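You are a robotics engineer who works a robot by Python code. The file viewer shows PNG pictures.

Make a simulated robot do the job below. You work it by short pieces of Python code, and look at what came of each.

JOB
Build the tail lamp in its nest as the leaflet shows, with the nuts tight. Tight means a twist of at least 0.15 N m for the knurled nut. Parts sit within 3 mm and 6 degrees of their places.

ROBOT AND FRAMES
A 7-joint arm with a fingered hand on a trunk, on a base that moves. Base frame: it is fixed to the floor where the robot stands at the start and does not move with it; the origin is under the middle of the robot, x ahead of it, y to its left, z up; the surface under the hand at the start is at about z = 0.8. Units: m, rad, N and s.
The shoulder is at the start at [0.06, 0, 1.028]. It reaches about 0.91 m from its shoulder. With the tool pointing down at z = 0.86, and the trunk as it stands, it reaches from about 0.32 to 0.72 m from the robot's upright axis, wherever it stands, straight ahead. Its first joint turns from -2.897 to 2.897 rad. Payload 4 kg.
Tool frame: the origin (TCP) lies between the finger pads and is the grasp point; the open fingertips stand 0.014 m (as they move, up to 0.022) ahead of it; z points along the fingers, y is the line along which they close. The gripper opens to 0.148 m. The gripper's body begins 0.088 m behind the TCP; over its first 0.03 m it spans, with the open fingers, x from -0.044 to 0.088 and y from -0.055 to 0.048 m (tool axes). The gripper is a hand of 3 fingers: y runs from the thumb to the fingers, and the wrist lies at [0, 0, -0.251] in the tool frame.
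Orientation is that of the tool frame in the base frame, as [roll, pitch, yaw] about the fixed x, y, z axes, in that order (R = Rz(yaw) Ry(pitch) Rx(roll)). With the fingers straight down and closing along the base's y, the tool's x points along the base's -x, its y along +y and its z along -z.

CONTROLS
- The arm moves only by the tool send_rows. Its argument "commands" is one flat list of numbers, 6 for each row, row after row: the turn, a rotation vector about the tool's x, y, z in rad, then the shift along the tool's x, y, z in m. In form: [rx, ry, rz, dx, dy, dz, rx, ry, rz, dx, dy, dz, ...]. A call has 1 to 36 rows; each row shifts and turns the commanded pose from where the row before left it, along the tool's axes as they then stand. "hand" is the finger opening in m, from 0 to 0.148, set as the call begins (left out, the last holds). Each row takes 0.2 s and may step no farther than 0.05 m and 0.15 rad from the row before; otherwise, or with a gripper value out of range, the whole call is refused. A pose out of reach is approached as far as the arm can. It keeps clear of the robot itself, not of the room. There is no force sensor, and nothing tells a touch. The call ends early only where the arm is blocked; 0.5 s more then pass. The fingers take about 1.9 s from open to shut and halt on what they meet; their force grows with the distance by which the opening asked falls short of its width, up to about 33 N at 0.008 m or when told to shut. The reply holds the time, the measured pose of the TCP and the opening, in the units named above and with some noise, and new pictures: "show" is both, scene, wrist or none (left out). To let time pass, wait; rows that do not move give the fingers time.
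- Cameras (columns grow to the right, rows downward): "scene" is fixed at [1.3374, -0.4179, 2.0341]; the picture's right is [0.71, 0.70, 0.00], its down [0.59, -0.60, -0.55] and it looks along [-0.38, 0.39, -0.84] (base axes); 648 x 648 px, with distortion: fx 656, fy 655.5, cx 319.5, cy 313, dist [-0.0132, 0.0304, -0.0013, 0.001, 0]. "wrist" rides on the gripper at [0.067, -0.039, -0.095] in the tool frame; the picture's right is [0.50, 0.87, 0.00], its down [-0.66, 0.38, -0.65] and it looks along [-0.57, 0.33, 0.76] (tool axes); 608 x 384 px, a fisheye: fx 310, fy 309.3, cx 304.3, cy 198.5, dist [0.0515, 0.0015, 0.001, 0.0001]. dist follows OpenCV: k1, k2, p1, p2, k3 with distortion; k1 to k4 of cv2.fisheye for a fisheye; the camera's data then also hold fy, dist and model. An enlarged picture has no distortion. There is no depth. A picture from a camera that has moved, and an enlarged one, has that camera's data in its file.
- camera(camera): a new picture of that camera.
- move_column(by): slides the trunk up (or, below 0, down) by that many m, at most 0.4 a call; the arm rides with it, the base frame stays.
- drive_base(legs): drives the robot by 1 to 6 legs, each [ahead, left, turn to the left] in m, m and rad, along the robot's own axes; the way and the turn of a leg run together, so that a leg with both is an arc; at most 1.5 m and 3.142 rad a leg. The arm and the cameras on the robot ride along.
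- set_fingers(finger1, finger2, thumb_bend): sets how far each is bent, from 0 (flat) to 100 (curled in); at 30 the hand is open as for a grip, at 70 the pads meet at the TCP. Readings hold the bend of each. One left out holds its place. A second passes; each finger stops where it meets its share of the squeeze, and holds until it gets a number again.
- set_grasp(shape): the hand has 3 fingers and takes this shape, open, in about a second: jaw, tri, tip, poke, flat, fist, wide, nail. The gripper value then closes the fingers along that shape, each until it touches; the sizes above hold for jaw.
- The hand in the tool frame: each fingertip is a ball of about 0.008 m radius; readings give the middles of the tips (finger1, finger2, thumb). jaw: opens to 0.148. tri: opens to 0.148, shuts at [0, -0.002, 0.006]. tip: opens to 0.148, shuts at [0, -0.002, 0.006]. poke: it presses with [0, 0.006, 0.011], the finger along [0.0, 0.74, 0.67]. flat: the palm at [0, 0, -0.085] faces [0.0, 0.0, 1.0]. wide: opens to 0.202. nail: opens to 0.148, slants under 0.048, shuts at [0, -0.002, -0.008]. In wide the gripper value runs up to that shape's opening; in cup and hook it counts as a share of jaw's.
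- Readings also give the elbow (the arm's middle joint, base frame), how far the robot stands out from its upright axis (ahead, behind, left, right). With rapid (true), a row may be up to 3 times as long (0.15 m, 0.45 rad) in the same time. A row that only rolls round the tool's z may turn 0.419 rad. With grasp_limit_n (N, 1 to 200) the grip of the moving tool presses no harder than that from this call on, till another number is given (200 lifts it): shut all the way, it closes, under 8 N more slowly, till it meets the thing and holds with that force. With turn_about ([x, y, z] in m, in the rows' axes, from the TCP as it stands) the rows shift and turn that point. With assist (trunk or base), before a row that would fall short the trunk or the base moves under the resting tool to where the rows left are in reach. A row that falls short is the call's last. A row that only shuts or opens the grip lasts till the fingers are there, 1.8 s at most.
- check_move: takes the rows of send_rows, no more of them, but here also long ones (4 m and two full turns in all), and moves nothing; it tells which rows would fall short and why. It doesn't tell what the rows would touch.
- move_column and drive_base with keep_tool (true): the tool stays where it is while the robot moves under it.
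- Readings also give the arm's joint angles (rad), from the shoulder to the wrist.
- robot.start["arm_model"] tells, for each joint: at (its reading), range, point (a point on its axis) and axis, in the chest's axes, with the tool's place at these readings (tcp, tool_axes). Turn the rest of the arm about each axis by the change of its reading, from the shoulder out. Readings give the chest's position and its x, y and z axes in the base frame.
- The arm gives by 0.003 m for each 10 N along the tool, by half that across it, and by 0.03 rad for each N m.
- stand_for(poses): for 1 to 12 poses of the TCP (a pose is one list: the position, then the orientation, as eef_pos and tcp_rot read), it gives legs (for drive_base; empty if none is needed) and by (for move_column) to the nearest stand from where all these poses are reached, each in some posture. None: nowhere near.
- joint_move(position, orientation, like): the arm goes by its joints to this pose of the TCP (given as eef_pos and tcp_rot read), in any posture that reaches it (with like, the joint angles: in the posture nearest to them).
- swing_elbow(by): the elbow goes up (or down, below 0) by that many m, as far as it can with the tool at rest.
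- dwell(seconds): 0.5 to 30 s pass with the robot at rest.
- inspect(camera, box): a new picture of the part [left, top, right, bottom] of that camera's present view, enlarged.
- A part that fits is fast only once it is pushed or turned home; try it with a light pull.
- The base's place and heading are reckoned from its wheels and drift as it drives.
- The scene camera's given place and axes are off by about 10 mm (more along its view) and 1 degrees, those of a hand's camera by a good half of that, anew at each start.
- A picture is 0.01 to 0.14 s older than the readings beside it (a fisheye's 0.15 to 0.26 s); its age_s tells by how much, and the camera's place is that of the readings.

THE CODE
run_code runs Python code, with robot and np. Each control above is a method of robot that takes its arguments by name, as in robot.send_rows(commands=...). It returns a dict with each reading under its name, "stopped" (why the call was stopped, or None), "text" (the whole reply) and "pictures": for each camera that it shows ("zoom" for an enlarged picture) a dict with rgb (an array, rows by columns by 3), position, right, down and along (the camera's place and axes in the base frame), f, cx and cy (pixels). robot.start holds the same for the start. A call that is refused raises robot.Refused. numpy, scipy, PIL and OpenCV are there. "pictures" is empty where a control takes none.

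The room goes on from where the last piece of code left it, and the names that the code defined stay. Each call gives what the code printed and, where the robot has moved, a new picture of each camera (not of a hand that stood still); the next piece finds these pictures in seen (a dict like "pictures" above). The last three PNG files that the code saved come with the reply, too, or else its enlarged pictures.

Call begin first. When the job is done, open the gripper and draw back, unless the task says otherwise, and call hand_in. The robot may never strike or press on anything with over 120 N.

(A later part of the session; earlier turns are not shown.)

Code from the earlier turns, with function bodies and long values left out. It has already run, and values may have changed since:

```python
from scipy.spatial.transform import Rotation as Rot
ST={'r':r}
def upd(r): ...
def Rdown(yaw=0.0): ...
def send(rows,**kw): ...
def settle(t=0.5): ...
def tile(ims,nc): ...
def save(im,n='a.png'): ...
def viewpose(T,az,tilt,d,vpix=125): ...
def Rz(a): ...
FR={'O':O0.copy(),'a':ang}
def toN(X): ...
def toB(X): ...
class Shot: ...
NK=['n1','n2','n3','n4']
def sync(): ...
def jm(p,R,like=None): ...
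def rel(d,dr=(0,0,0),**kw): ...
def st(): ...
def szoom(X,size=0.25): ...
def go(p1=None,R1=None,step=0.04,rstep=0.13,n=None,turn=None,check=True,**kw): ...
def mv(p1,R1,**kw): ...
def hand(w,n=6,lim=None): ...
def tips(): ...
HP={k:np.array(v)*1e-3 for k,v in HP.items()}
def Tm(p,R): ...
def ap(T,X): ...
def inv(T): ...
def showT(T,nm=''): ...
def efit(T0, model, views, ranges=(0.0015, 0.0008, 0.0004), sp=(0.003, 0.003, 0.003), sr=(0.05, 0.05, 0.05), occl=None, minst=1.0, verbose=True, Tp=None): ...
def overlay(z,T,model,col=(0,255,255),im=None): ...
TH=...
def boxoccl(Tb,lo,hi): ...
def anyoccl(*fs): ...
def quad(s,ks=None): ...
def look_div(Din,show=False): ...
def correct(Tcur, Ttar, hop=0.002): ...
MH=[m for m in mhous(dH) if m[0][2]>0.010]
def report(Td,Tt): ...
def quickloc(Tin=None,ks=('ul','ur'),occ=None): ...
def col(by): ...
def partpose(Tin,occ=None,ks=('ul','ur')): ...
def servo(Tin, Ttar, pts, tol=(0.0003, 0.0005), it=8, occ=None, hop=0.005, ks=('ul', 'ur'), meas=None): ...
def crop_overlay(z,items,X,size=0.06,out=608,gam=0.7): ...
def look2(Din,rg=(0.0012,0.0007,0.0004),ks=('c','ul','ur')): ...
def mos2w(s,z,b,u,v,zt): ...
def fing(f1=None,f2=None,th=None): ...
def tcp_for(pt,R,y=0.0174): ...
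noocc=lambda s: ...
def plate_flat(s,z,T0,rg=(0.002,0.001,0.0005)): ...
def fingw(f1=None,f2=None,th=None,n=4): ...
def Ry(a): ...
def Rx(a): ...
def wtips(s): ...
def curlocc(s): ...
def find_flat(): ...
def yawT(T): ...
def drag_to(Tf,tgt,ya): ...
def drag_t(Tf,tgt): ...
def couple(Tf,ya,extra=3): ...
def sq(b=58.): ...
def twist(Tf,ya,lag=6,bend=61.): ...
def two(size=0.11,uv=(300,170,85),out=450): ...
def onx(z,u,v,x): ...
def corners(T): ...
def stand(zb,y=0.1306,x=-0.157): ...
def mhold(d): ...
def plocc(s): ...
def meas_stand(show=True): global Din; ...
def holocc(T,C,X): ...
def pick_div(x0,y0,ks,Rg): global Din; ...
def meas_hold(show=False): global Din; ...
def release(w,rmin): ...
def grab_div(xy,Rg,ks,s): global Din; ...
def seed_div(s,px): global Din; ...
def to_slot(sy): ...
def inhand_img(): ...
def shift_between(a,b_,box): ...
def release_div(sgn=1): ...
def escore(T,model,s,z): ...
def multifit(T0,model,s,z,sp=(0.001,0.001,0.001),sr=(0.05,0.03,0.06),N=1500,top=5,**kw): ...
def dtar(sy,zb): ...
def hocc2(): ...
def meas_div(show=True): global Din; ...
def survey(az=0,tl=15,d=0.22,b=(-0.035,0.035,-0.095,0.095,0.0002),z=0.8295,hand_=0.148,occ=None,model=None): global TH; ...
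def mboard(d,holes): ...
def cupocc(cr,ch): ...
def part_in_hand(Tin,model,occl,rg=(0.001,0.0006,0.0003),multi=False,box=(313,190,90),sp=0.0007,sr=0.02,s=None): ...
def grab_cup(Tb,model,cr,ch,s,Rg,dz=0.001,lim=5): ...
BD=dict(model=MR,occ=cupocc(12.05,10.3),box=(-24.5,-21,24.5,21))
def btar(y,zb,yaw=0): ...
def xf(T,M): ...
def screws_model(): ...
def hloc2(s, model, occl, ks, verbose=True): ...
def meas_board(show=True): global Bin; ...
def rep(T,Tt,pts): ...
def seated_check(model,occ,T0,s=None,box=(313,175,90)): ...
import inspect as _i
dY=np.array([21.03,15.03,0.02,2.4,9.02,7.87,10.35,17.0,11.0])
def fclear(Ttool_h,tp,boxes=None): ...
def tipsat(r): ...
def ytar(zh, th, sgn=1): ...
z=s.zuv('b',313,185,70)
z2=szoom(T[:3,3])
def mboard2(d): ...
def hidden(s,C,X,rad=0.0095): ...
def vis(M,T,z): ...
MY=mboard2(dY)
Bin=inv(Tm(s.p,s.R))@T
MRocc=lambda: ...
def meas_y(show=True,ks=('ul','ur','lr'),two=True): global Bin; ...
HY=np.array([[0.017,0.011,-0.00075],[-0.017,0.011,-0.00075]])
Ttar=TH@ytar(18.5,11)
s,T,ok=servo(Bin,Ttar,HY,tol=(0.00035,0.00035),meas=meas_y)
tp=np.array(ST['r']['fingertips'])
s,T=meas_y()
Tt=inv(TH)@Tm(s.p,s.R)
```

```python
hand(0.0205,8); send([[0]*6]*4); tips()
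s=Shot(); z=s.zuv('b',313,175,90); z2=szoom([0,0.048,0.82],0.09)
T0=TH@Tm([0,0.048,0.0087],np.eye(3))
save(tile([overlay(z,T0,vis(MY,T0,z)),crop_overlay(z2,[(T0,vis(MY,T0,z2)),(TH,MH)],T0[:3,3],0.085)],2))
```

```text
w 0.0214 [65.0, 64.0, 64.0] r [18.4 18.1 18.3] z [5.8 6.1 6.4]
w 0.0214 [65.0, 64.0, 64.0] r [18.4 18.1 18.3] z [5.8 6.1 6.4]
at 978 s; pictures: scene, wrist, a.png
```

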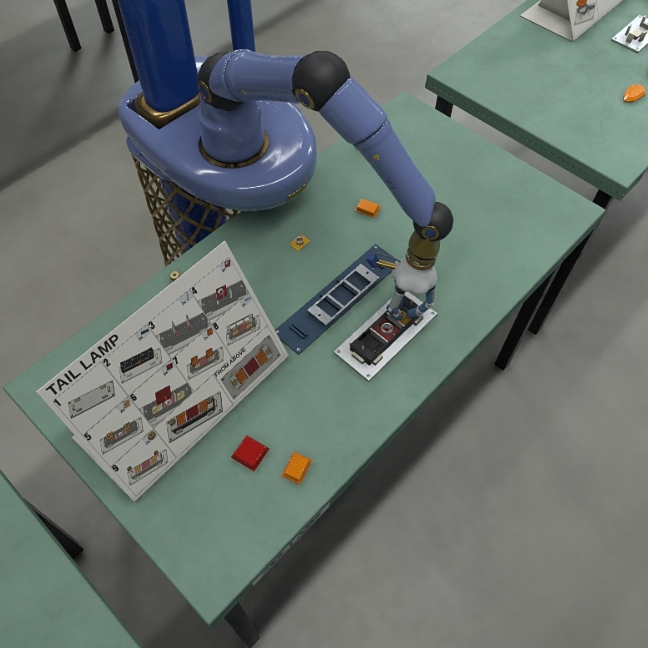

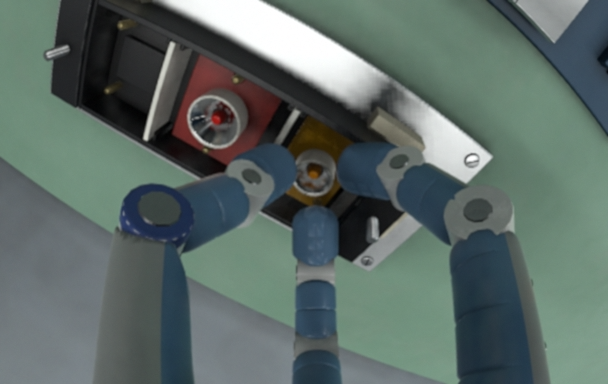

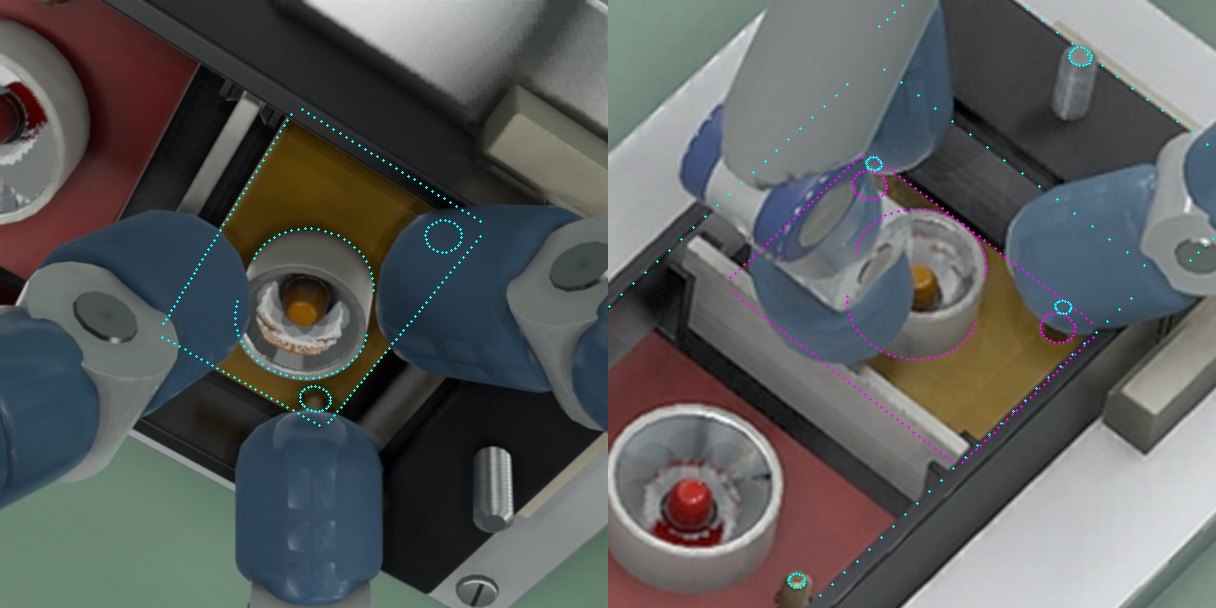

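```python
hand(0.016,5); col(0.0045); rel([0,0,0.004],step=0.002)
za=szoom([0,0,0.82],0.24); save(overlay(za,TH,MH),'c.png')
rel([0,0,0.03],step=0.006); rel([0,0,0.03]); col(1.1515-ST['r']['chest position'][2])
s=survey()
def seat_y(s,sgn):
    T0=TH@Tm([0,0.048*sgn,0.0087],Rz(0 if sgn>0 else np.pi)); s.zoom('c',T0[:3,3],0.07); z2=szoom(T0[:3,3],0.08); z2['wr']=False
    T=efit(T0,MY,[(s,s.z['c']),(s,z2)],ranges=(0.0015,0.0008,0.0004),occl=anyoccl(cupocc(9,10.35),lambda T,C,X:hocc2()(TH,C,X)),verbose=False); showT(inv(TH)@T,'in housing')
seat_y(s,1)
```

```text
w 0.0153 [66.0, 66.0, 66.0] r [15.2 15.2 15.6] z [5.9 6.3 5.8]
loc ['n1', 'n2', 'n3', 'n4'] rms 0.02 corr [ 0.9 -0.3 -0.4 -0.2 -0.  -0.3]
efit n 350 med 0.029 sd [0.02 0.02 0.02 0.2  0.2  0.41]
housing p [ -0.05  -0.51 807.49] rpy [-0.    0.   -0.02]
in housing p [ 0.11 47.69  9.18] rpy [-0.18 -0.19  0.14]
at 987 s; pictures: scene, wrist, c.png, a.png
```

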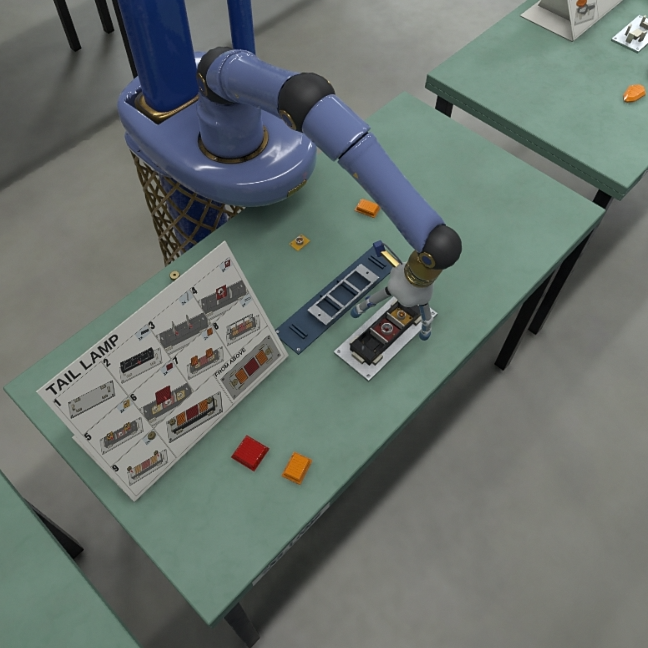

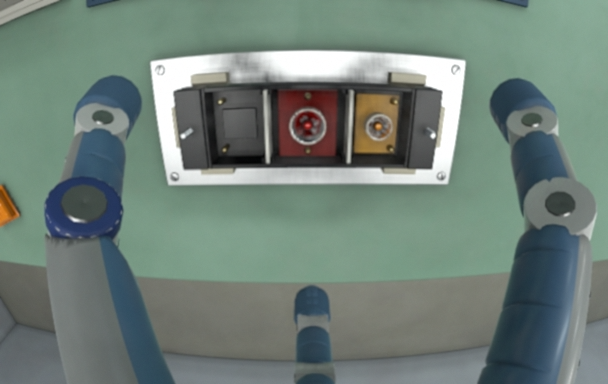

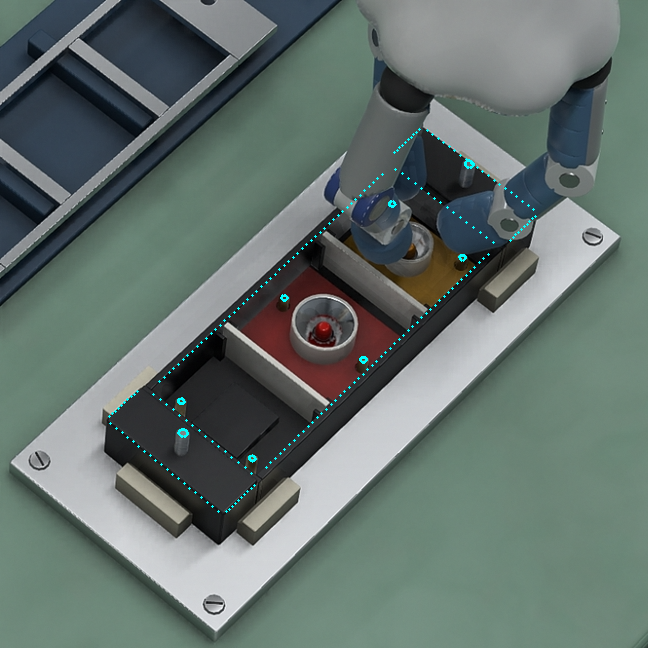

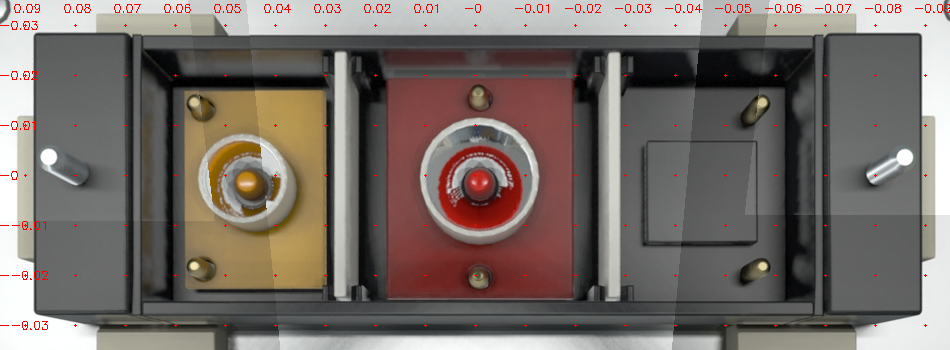

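```python
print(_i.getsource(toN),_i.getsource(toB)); print(FR)
def refr(s,bias=(0.0009,-0.0002)):
    D=Tm(s.p,s.R)@inv(Tm(s.p0,s.R0)); da=np.arctan2(D[1,0],D[0,0])
    pb=toB(s.p0); FR['a']-=da; tgt=s.p-[bias[0],bias[1],0]
    FR['O']=np.array(FR['O'],float); FR['O'][:2]=(pb-Rz(FR['a'])@tgt)[:2]; sync(); print('FR',FR, 'check',((toN(pb)-s.p)*1e3).round(1))
rel([-0.02,0,0.05]); 
upd(robot.drive_base(legs=[[-0.09,0,0]])); sync(); print(ST['r']['robot x, y, heading'])
jm(*viewpose((0,0,0.815),0,15,0.22,vpix=120)); settle()
s=Shot().locate(NK,search=0.008); print(hasattr(s,'R0'), vars(s).keys())
```

```text
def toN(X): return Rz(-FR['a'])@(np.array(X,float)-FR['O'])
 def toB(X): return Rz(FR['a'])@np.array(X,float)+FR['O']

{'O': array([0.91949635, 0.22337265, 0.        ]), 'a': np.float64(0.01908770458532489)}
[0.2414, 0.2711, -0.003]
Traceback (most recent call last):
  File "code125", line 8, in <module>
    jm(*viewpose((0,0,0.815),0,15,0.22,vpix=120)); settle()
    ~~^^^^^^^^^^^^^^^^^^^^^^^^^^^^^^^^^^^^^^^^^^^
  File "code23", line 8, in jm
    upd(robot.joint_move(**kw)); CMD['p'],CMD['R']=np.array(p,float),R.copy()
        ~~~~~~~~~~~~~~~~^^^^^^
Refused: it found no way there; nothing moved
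at 989 s; pictures: scene, wrist
```

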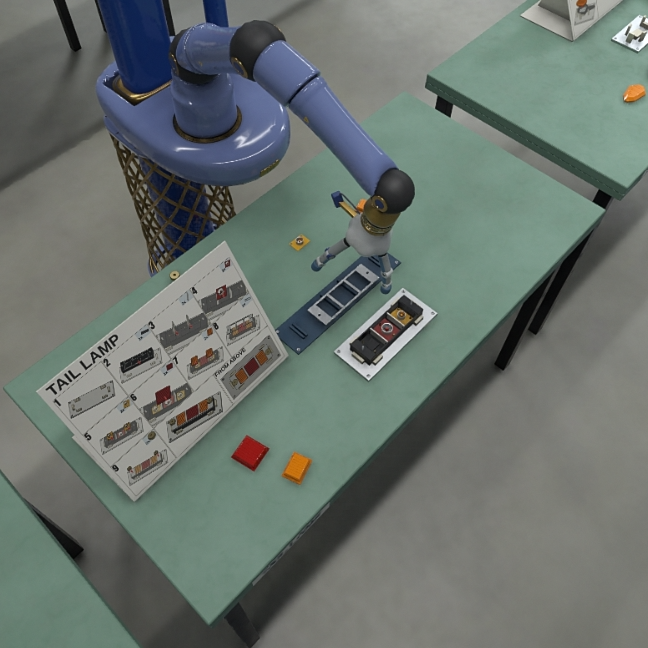

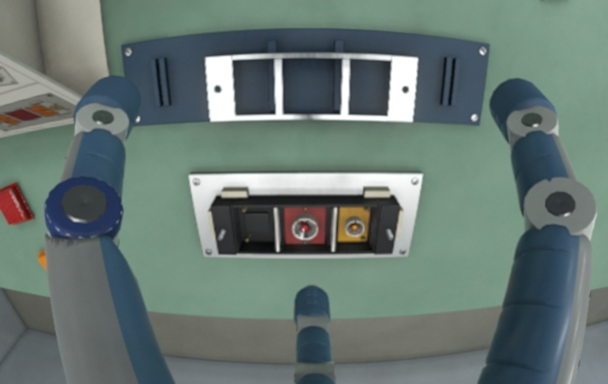

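```python
settle(); s=Shot().locate(NK+['r1','r2','r3','r4'],search=0.008); print(vars(s).keys())
refr(s)
Rg=Rdown(np.radians(90))
mv(np.array([-0.3145,0.049,0.90]),Rg,hand=0.06); go(np.array([-0.3145,0.049,0.855]),Rg); settle(); st()
s=Shot(); z=s.zoom('b',[-0.3145,0.049,0.803],0.07)
T0=Tm([-0.3145,0.049,0.8012],Rz(np.radians(90)))
T=multifit(T0,MY,s,s.z['b'],sp=(0.002,0.002,0.0001),sr=(0.001,0.001,0.08),occl=cupocc(9,10.35)); showT(T,'yb2')
save(overlay(s.z['b'],T,vis(MY,T,s.z['b'])))
```

```text
loc ['n1', 'n2', 'n3', 'n4', 'r1', 'r2', 'r3'] rms 0.03 corr [-0.  -0.2 -1.  -0.   0.5  0.3]
dict_keys(['w', 'z', 'r', 'rp', 'rR', 'p0', 'R0', 'p', 'R', 'obs'])
FR {'O': array([0.92040601, 0.2233932 , 0.        ]), 'a': np.float64(0.018795954367806143)} check [-0.9  0.2  1. ]
t 995.6 p [-314.1   47.7  854.5] err [ 0.4 -1.3 -0.5] [-1. -2. -2.] w 0.0603 q [0.457, 0.634, 0.482, 2.4, -1.049, 0.321, -2.189] chest 1.1541
scores [7.9, 7.9, 7.9, 7.9, 7.9]
yb2 p [-314.45   48.99  801.07] rpy [-0.03  0.01 90.14]
at 996 s; pictures: scene, wrist, a.png
```

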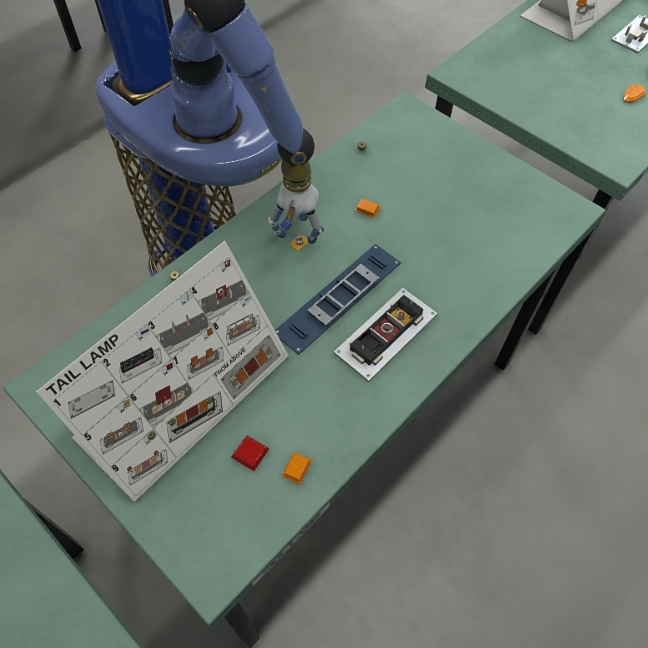

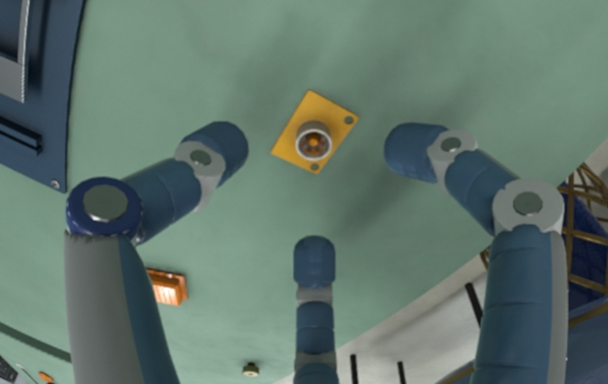

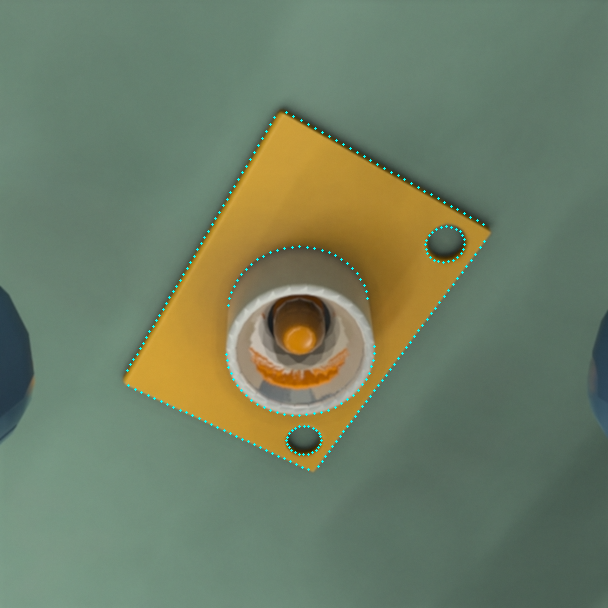

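```python
d0=dY.copy(); d0[2]=0.02; MYt=mboard(d0,True)
T=efit(T,MYt,[(s,s.z['b'])],ranges=(0.001,0.0005),sp=(0.002,0.002,0.001),sr=(0.002,0.002,0.03),occl=cupocc(9,10.35)); showT(T,'yb2')
Bin=grab_cup(T,MYt,9.02,10.35,s,Rdown(yawT(T)),dz=0.001,lim=3); st()
```

```text
efit n 224 med 0.020 sd [0.05 0.08 0.16 1.62 1.72 1.61]
yb2 p [-314.11   48.52  801.83] rpy [-0.03 -0.01 90.12]
before p [ 0.41 -0.18 28.99] rpy [-179.93   -0.02 -179.72]
down p [-0.63  0.47 17.83] rpy [-179.87    0.11 -179.69]
w 0.0114 [66.0, 66.0, 67.0] r [14.6 15.7 14.3] z [5.9 6.1 5.7]
scores [5.81, 5.8, 5.79, 5.79, 5.78]
shut p [ 0.19  0.12 17.65] rpy [ 179.15    0.07 -179.19]
w 0.0114 [66.0, 66.0, 67.0] r [14.6 15.7 14.3] z [5.9 6.1 5.7]
scores [5.67, 5.66, 5.64, 5.64, 5.6]
lifted p [ 1.37 -0.57 16.13] rpy [ 179.63   -0.5  -178.12]
t 1006.2 p [-313.5   49.7  831.1] err [ 0.7  0.5 -1.1] [ 1. -3.  1.] w 0.0114 q [0.351, 0.689, 0.363, 2.384, -1.164, 0.248, -2.08] chest 1.1541
at 1006 s; pictures: scene, wrist, a.png
```

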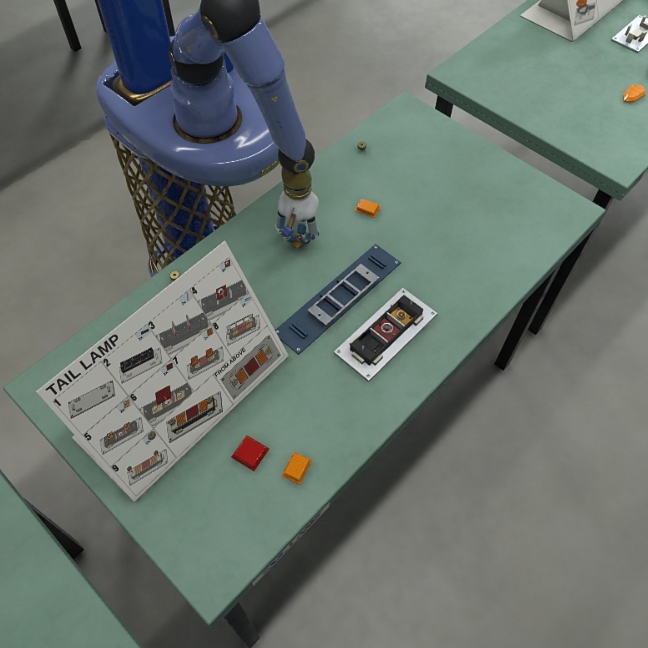

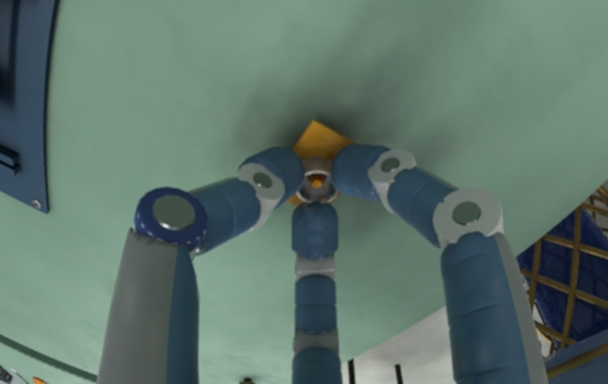

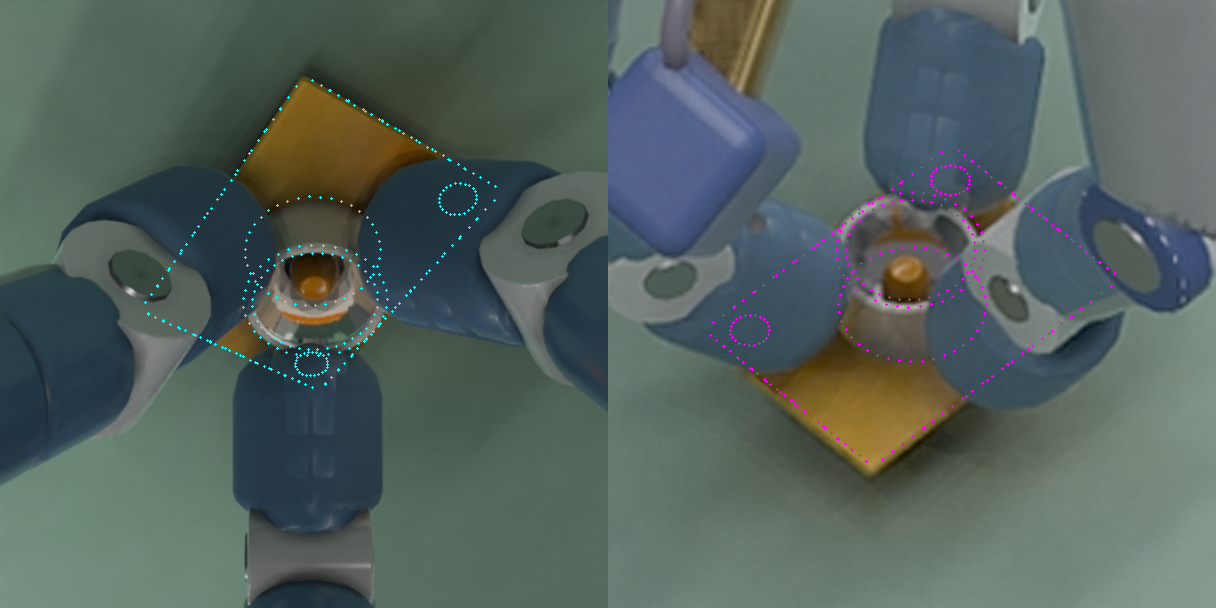

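```python
Bin=Tm([0.0002,0.0001,0.0176],Rot.from_euler('xyz',[179.5,0.0,-179.2],degrees=True).as_matrix())
rel([0,0,0.08],step=0.02)
go(np.array([-0.11,0.0,0.93]),Rdown(0),step=0.03)
go(np.array([-0.10,-0.02,0.93]),Rdown(-np.pi),turn=-np.pi,rstep=0.2); st()
upd(robot.drive_base(legs=[[0.09,0,0]])); sync(); print(ST['r']['robot x, y, heading']); settle()
s=Shot().locate(NK+['r1','r2','r3','r4'],search=0.008); refr(s,bias=(0.0003,0)); tips()
```

```text
t 1014.5 p [-99.5 -19.2 930.4] err [0.5 0.8 0.4] [-2. -4.  0.] w 0.012 q [-0.108, 0.794, -0.347, 1.546, 0.326, 0.853, 1.194] chest 1.1541
[0.334, 0.2721, 0.0]
loc ['n2', 'n4', 'r1', 'r2', 'r3', 'r4'] rms 0.05 corr [ 0.7  0.2 -0.3 -1.2 -2.6 -1.1]
FR {'O': array([0.91998304, 0.22323642, 0.        ]), 'a': np.float64(0.019915387945377054)} check [-0.3 -0.   0.3]
w 0.012 [66.0, 66.0, 67.0] r [14.2 15.3 14.3] z [5.9 6.1 5.7]
at 1017 s; pictures: scene, wrist, 2535_zoom.png, 2536_zoom.png, 2537_zoom.png
```

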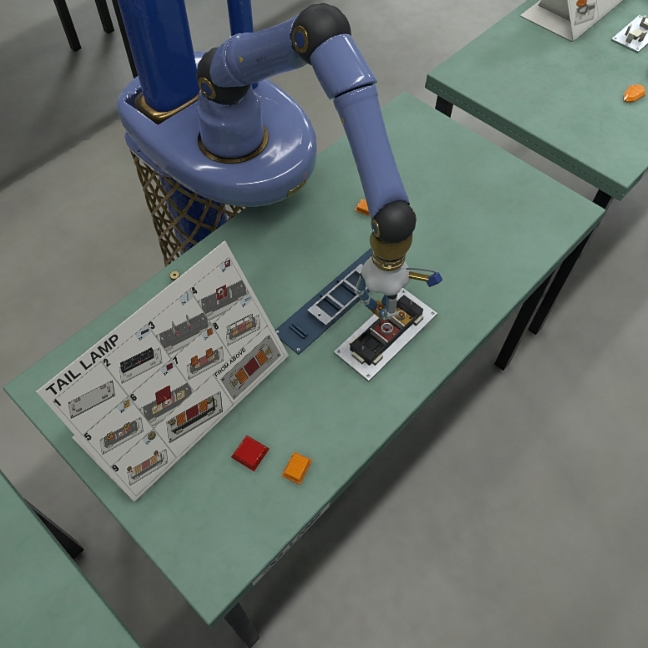

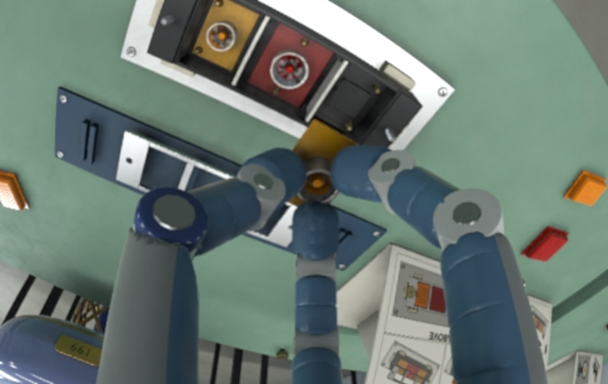

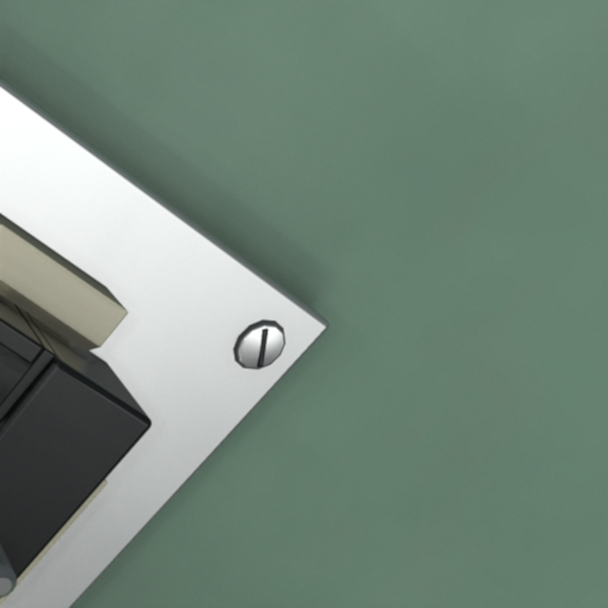

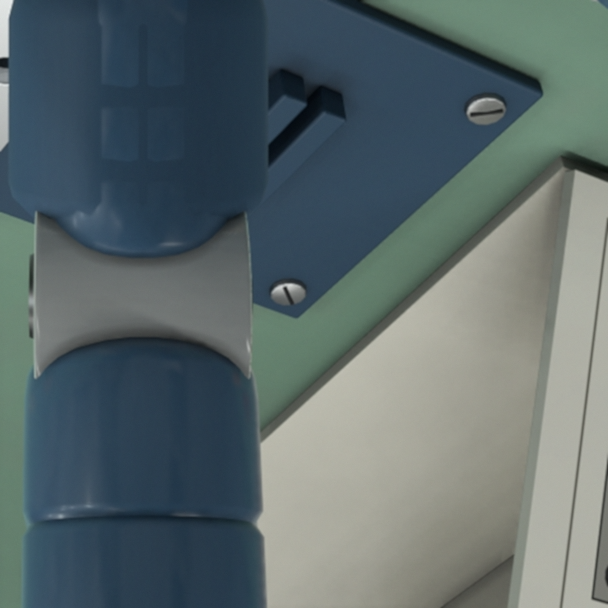

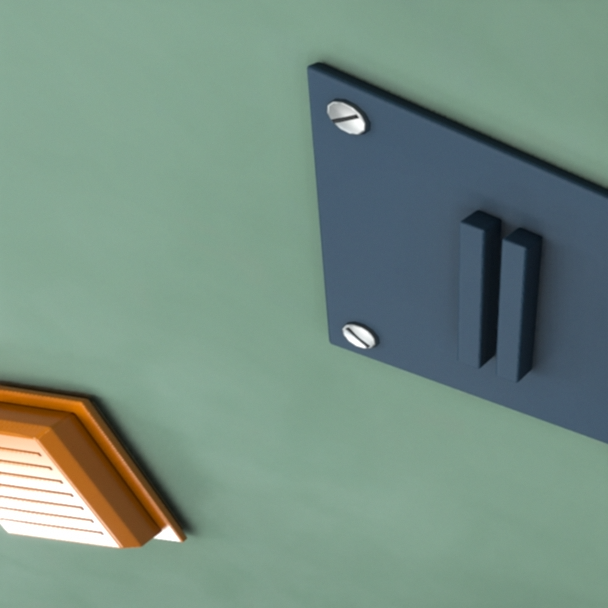

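```python
Tt=TH@Tm([0,0,0.03],np.eye(3))@ytar(15,11,-1)@inv(Bin)
go(Tt[:3,3]+[0,0,0.02],Tt[:3,:3],step=0.03); go(Tt[:3,3],Tt[:3,:3]); settle(); tips(); st()
s=Shot(); z=s.zuv('b',313,185,70); quad(s,['ul','ur','ll','lr']); s.locate(NK,search=0.003)
T=Tm(s.p,s.R)@Bin; z2=szoom(T[:3,3]); z2['wr']=False
T=efit(T,MY,[(s,z),(s,z2)],ranges=(0.0012,0.0007,0.0004),sp=(0.001,)*3,sr=(0.03,)*3,occl=cupocc(9,10.35)); Bin=inv(Tm(s.p,s.R))@T; showT(Bin,'in hand')
Tw=efit(T,MY,[(s,z)],ranges=(0.0009,0.0006,0.0004),sp=(0.001,)*3,sr=(0.03,)*3,occl=cupocc(9,10.35)); showT(inv(Tm(s.p,s.R))@Tw,'   wrist only')
save(tile([crop_overlay(z,[(T,vis(MY,T,z))],T[:3,3],0.055),crop_overlay(z2,[(T,vis(MY,T,z2))],T[:3,3],0.06)],2))
```

```text
w 0.0125 [66.0, 66.0, 67.0] r [14.2 15.3 14.3] z [5.9 6.1 5.7]
t 1019.7 p [ -0.2 -52.1 871.4] err [ 0.  -0.2 -0.5] [ 2. -2. -5.] w 0.0125 q [0.131, 0.958, -0.209, 1.408, 0.457, 0.888, 0.974] chest 1.1541
loc ['n1', 'n4'] rms 0.01 corr [ 1.   0.3 -0.7  0.2 -0.1  0.5]
efit n 135 med 0.033 sd [0.05 0.04 0.07 7.75 3.99 2.42]
in hand p [ 0.33  0.59 17.99] rpy [ 179.39   -0.86 -177.68]
efit n 69 med 0.017 sd [0.11 0.06 0.2  7.23 4.25 2.72]
   wrist only p [ 0.19  0.65 18.21] rpy [ 179.45   -0.58 -177.52]
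at 1020 s; pictures: scene, wrist, a.png
```

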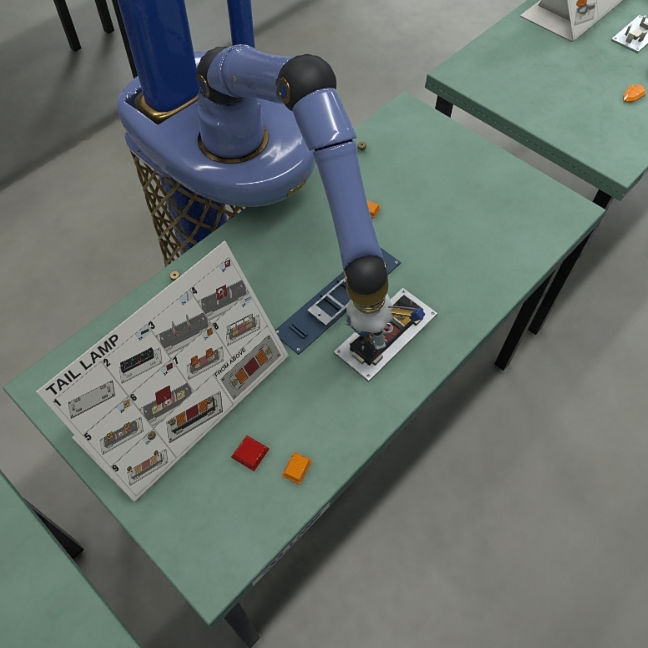

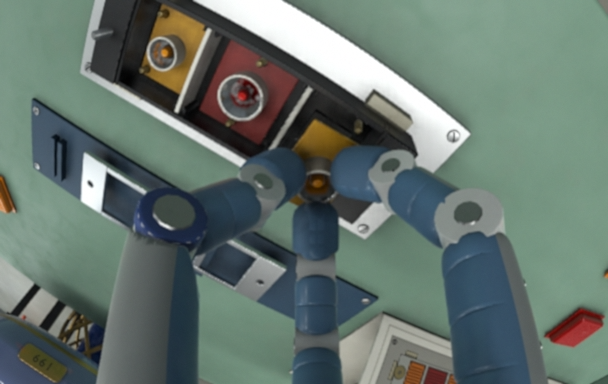

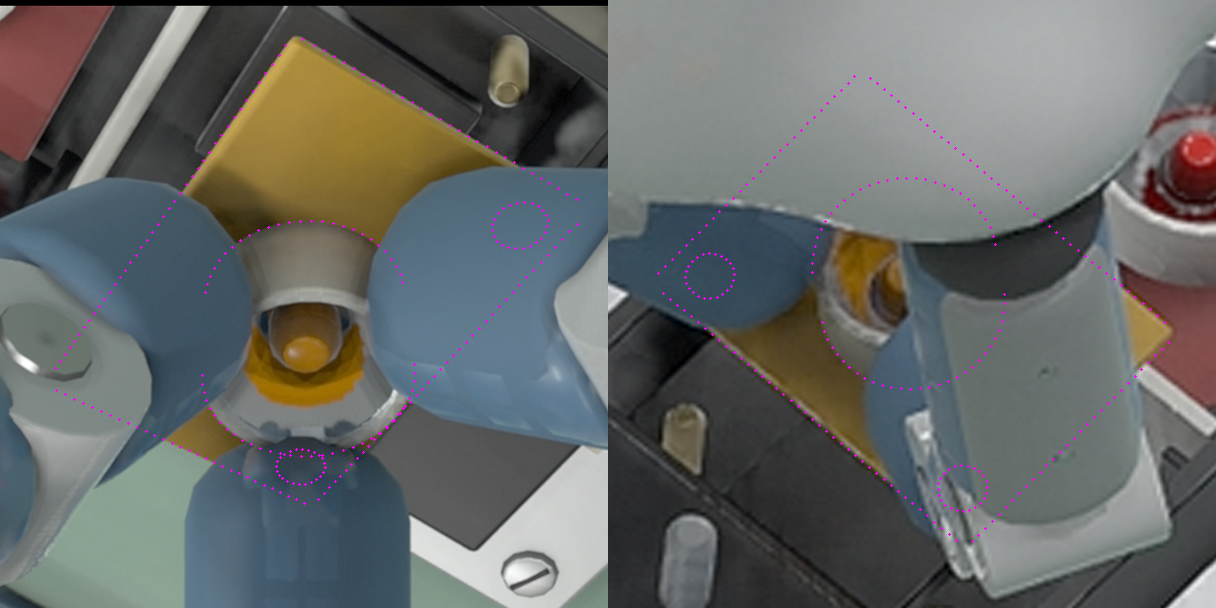

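```python
BD['more']=[boxoccl(TH@Tm([0,0.048,0.009],np.eye(3)),(-9,-9,0),(9,9,10.3))]
col(-0.007)
Ttar=TH@ytar(18.7,11,-1); Tt=Ttar@inv(Bin)
go(Tt[:3,3]+[-0.0008,-0.0002,0.008],Tt[:3,:3],step=0.008); settle()
s,T=meas_y(); rep(T,Ttar,HY); e=(ap(T,HY)-ap(Ttar,HY)).mean(0); assert np.abs(e[:2]).max()<0.002
rel(-e,step=0.004); settle()
s,T,ok=servo(Bin,Ttar,HY,tol=(0.00035,0.00035),meas=meas_y); print(ok); st()
tp=np.array(ST['r']['fingertips'])
for dz in [0,0.004,0.005]:
    Tt=Tm([0,0,-dz],np.eye(3))@inv(TH)@Tm(s.p,s.R); print(dz,fclear(Tt,tp).round(1),fclear(Tt,tipsat(18)).round(1))
```

```text
screws ['n1', 'n4'] corr [1.3 0.8 0.1] Bin [ 0.33  0.67 17.96] [[0.59, -0.69, 7.32], [0.59, -0.94, 7.22]] bottom z 26.7
  screws ['n1', 'n4'] corr [ 1.  -0.6 -1.4] Bin [ 0.25  0.74 18.11] 0 e [[-0.34, 0.38, -0.13], [-0.34, 0.09, -0.33]] [-0.2  0.3 -0.5]
  screws ['n1', 'n4'] corr [ 1.  -1.1 -0.4] Bin [ 0.23  0.74 18.15] 1 e [[-0.29, -0.2, 0.03], [-0.29, -0.25, -0.24]] [-0.1  0.5 -0.1]
True
t 1026.4 p [ -1.3 -49.8 846.7] err [ 0.1  1.4 -0.4] [-5. -2. -2.] w 0.0124 q [0.129, 1.0, -0.206, 1.389, 0.454, 0.876, 0.939] chest 1.1476
0 [14.5 12.5 15.4] [13.  12.  14.4]
0.004 [12.2 10.  12. ] [10.6  9.3 10.6]
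0.005 [11.8  9.5 11.3] [10.2  8.8  9.6]
at 1026 s; pictures: scene, wrist, a.png
```

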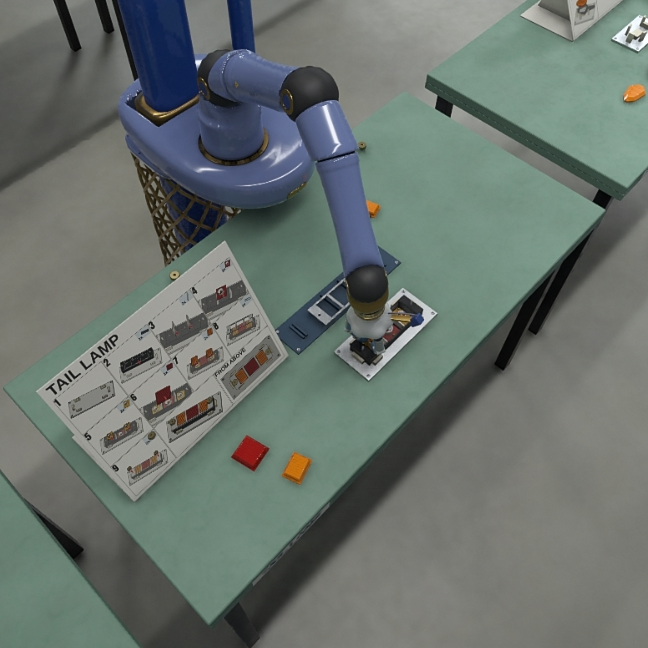

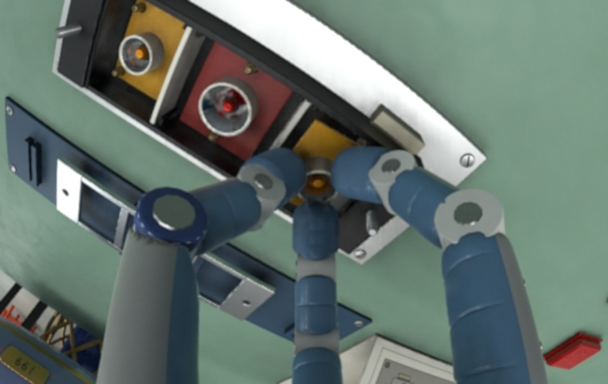

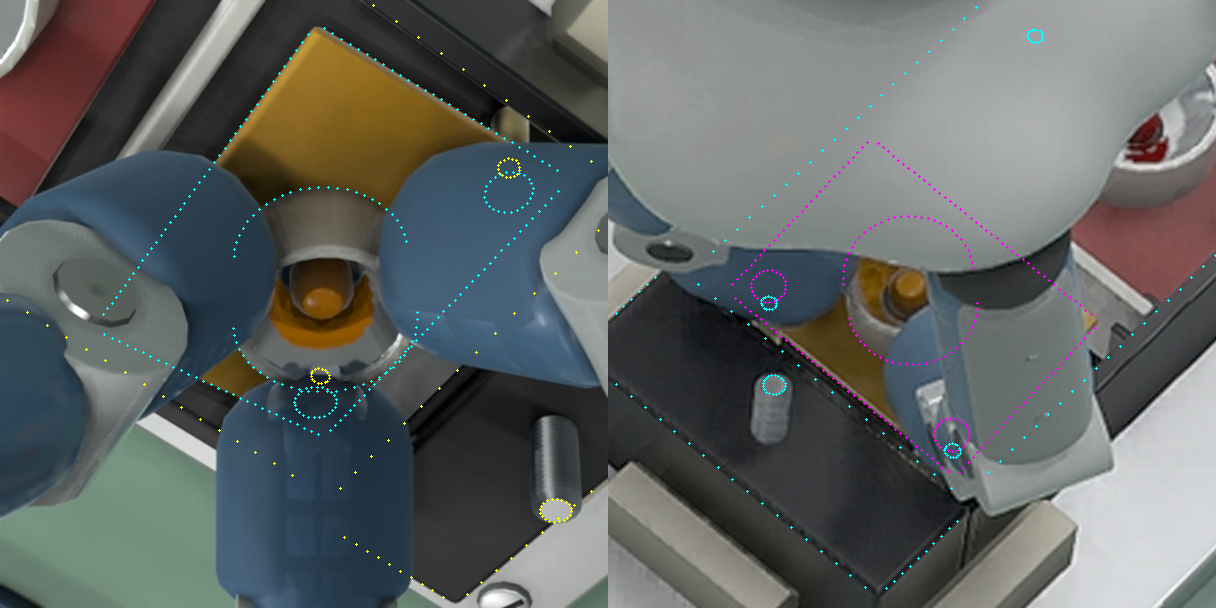

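```python
showT(Bin,'Bin')
col(-0.003); s,T=meas_y(); rep(T,Ttar,HY)
col(-0.002); s,T=meas_y(); rep(T,Ttar,HY); showT(Bin,'Bin'); print(ap(inv(TH)@T,HY)*1e3)
Tt=inv(TH)@Tm(s.p,s.R); print(fclear(Tt,tp).round(1),fclear(Tt,tipsat(18)).round(1))
```

```text
Bin p [ 0.23  0.74 18.15] rpy [ 179.36   -0.18 -176.95]
  screws ['n1', 'n4'] corr [ 1.2 -0.2  0.2] Bin [ 0.23  0.73 18.04] [[-0.14, -0.06, -3.04], [-0.14, -0.26, -3.58]] bottom z 16.1
  screws ['n1', 'n4'] corr [ 0.2 -0.1 -0.8] Bin [ 0.23  0.69 17.95] [[-0.02, -0.14, -4.37], [-0.03, -0.3, -5.08]] bottom z 14.7
Bin p [ 0.23  0.69 17.95] rpy [ 179.49    0.48 -176.68]
[[-17.01898924 -59.14968514  13.57755843]
 [ 16.97329679 -59.30606856  12.87042678]]
[11.8  9.6 11.4] [10.2  8.8  9.8]
at 1029 s; pictures: scene, wrist, a.png
```

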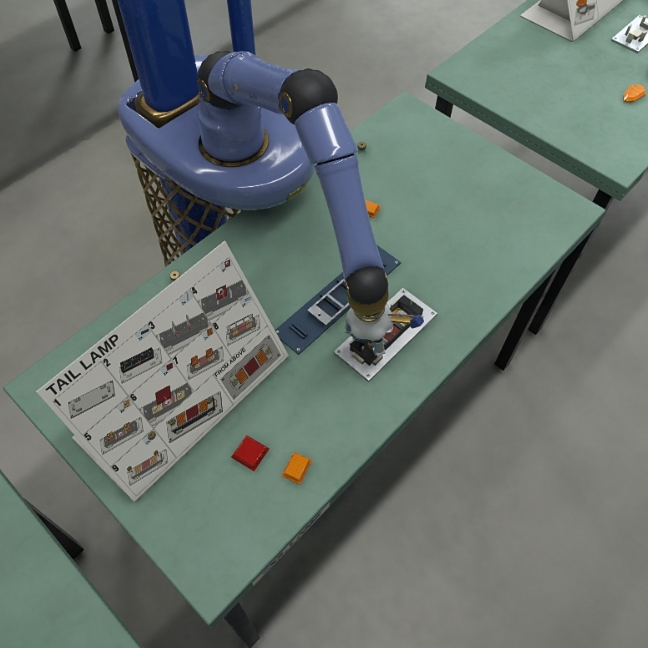

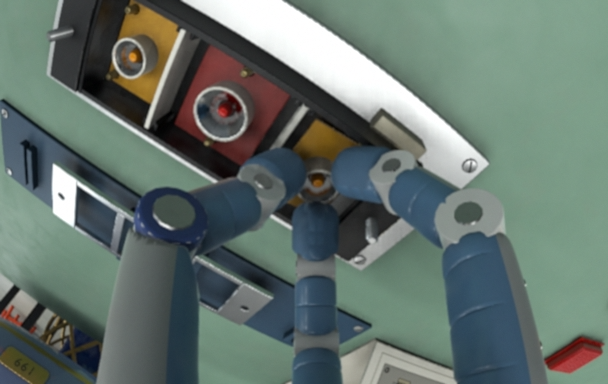

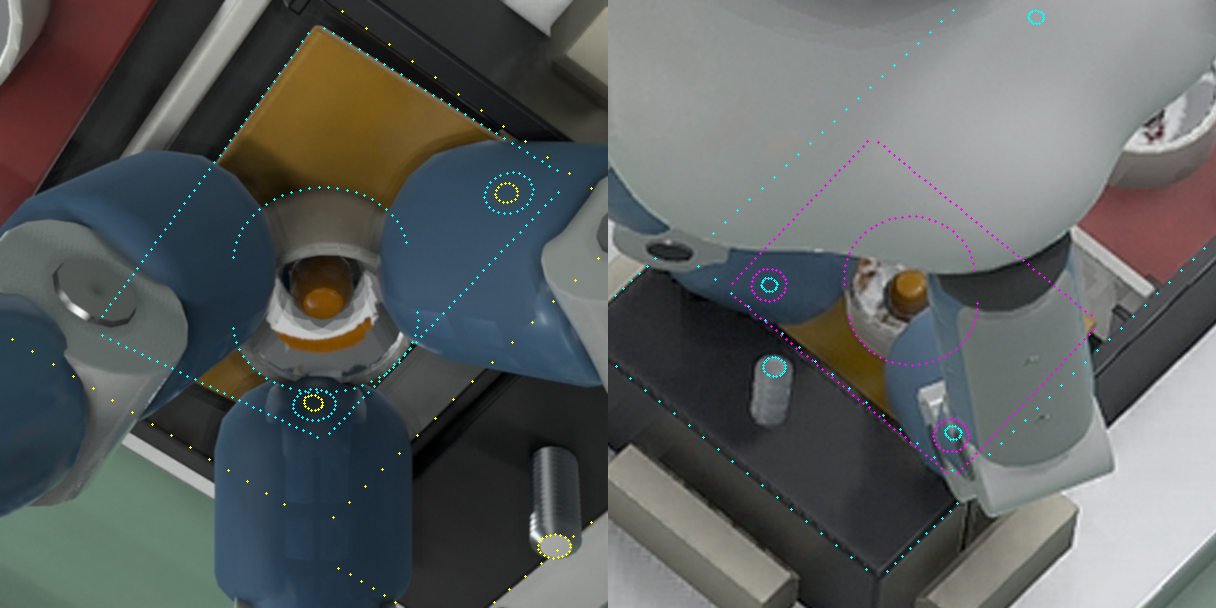

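```python
col(-0.001); hand(0.0205,8); send([[0]*6]*4); tips()
s=Shot(); z=s.zuv('b',313,175,90); z2=szoom([0,-0.048,0.82],0.09)
T0=TH@Tm([0,-0.048,0.009],Rz(np.pi))
save(tile([overlay(z,T0,vis(MY,T0,z)),crop_overlay(z2,[(T0,vis(MY,T0,z2)),(TH,MH)],T0[:3,3],0.085)],2))
```

```text
w 0.0184 [64.0, 65.0, 65.0] r [17.4 17.5 18.1] z [6.1 6.6 5.8]
w 0.0184 [64.0, 65.0, 65.0] r [17.4 17.5 18.1] z [6.1 6.6 5.8]
at 1033 s; pictures: scene, wrist, a.png
```

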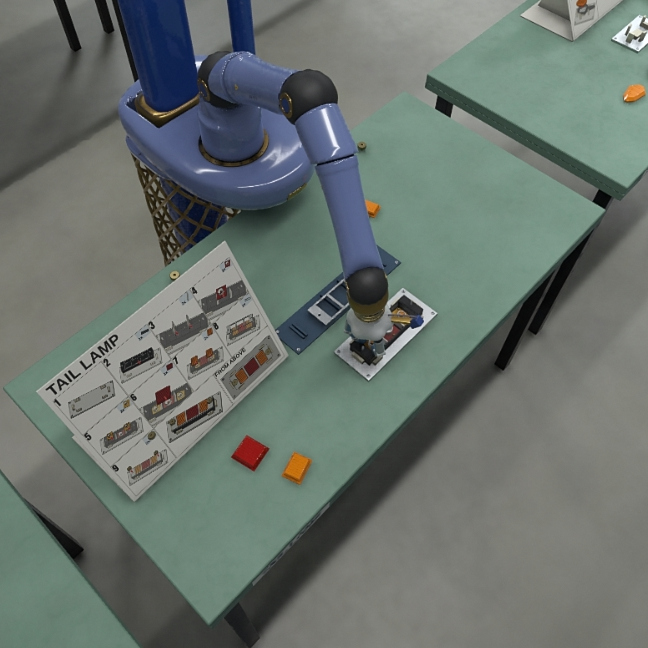

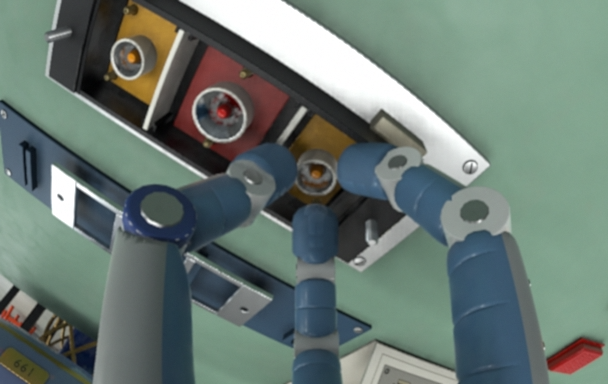

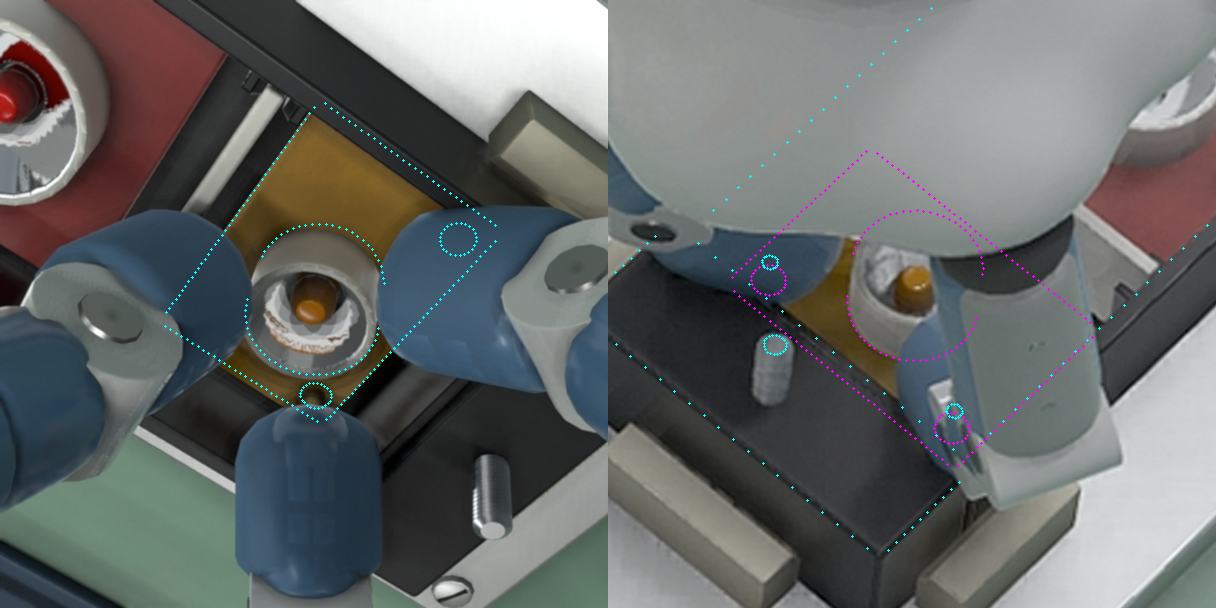

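```python
hand(0.016,5); col(0.006); rel([0,0,0.004],step=0.002)
za=szoom([0,0,0.82],0.24); save(overlay(za,TH,MH),'c.png')
rel([0,0,0.03],step=0.006); rel([0,0.03,0.04]); col(1.1515-ST['r']['chest position'][2])
s=survey(); seat_y(s,1); seat_y(s,-1)
```

```text
w 0.0171 [66.0, 66.0, 65.0] r [15.8 16.3 15.7] z [5.5 5.7 4.9]
loc ['n1', 'n2', 'n3', 'n4'] rms 0.04 corr [ 0.2  0.7 -1.4 -0.3  0.2  0.7]
efit n 349 med 0.023 sd [0.02 0.02 0.02 0.2  0.2  0.4 ]
housing p [ -0.01  -0.48 807.49] rpy [-0.    0.   -0.01]
in housing p [ 0.06 47.67  9.14] rpy [-0.11 -0.13  0.12]
in housing p [  0.04 -47.91   8.79] rpy [  0.32   0.15 179.95]
at 1045 s; pictures: scene, wrist, c.png, a.png
```

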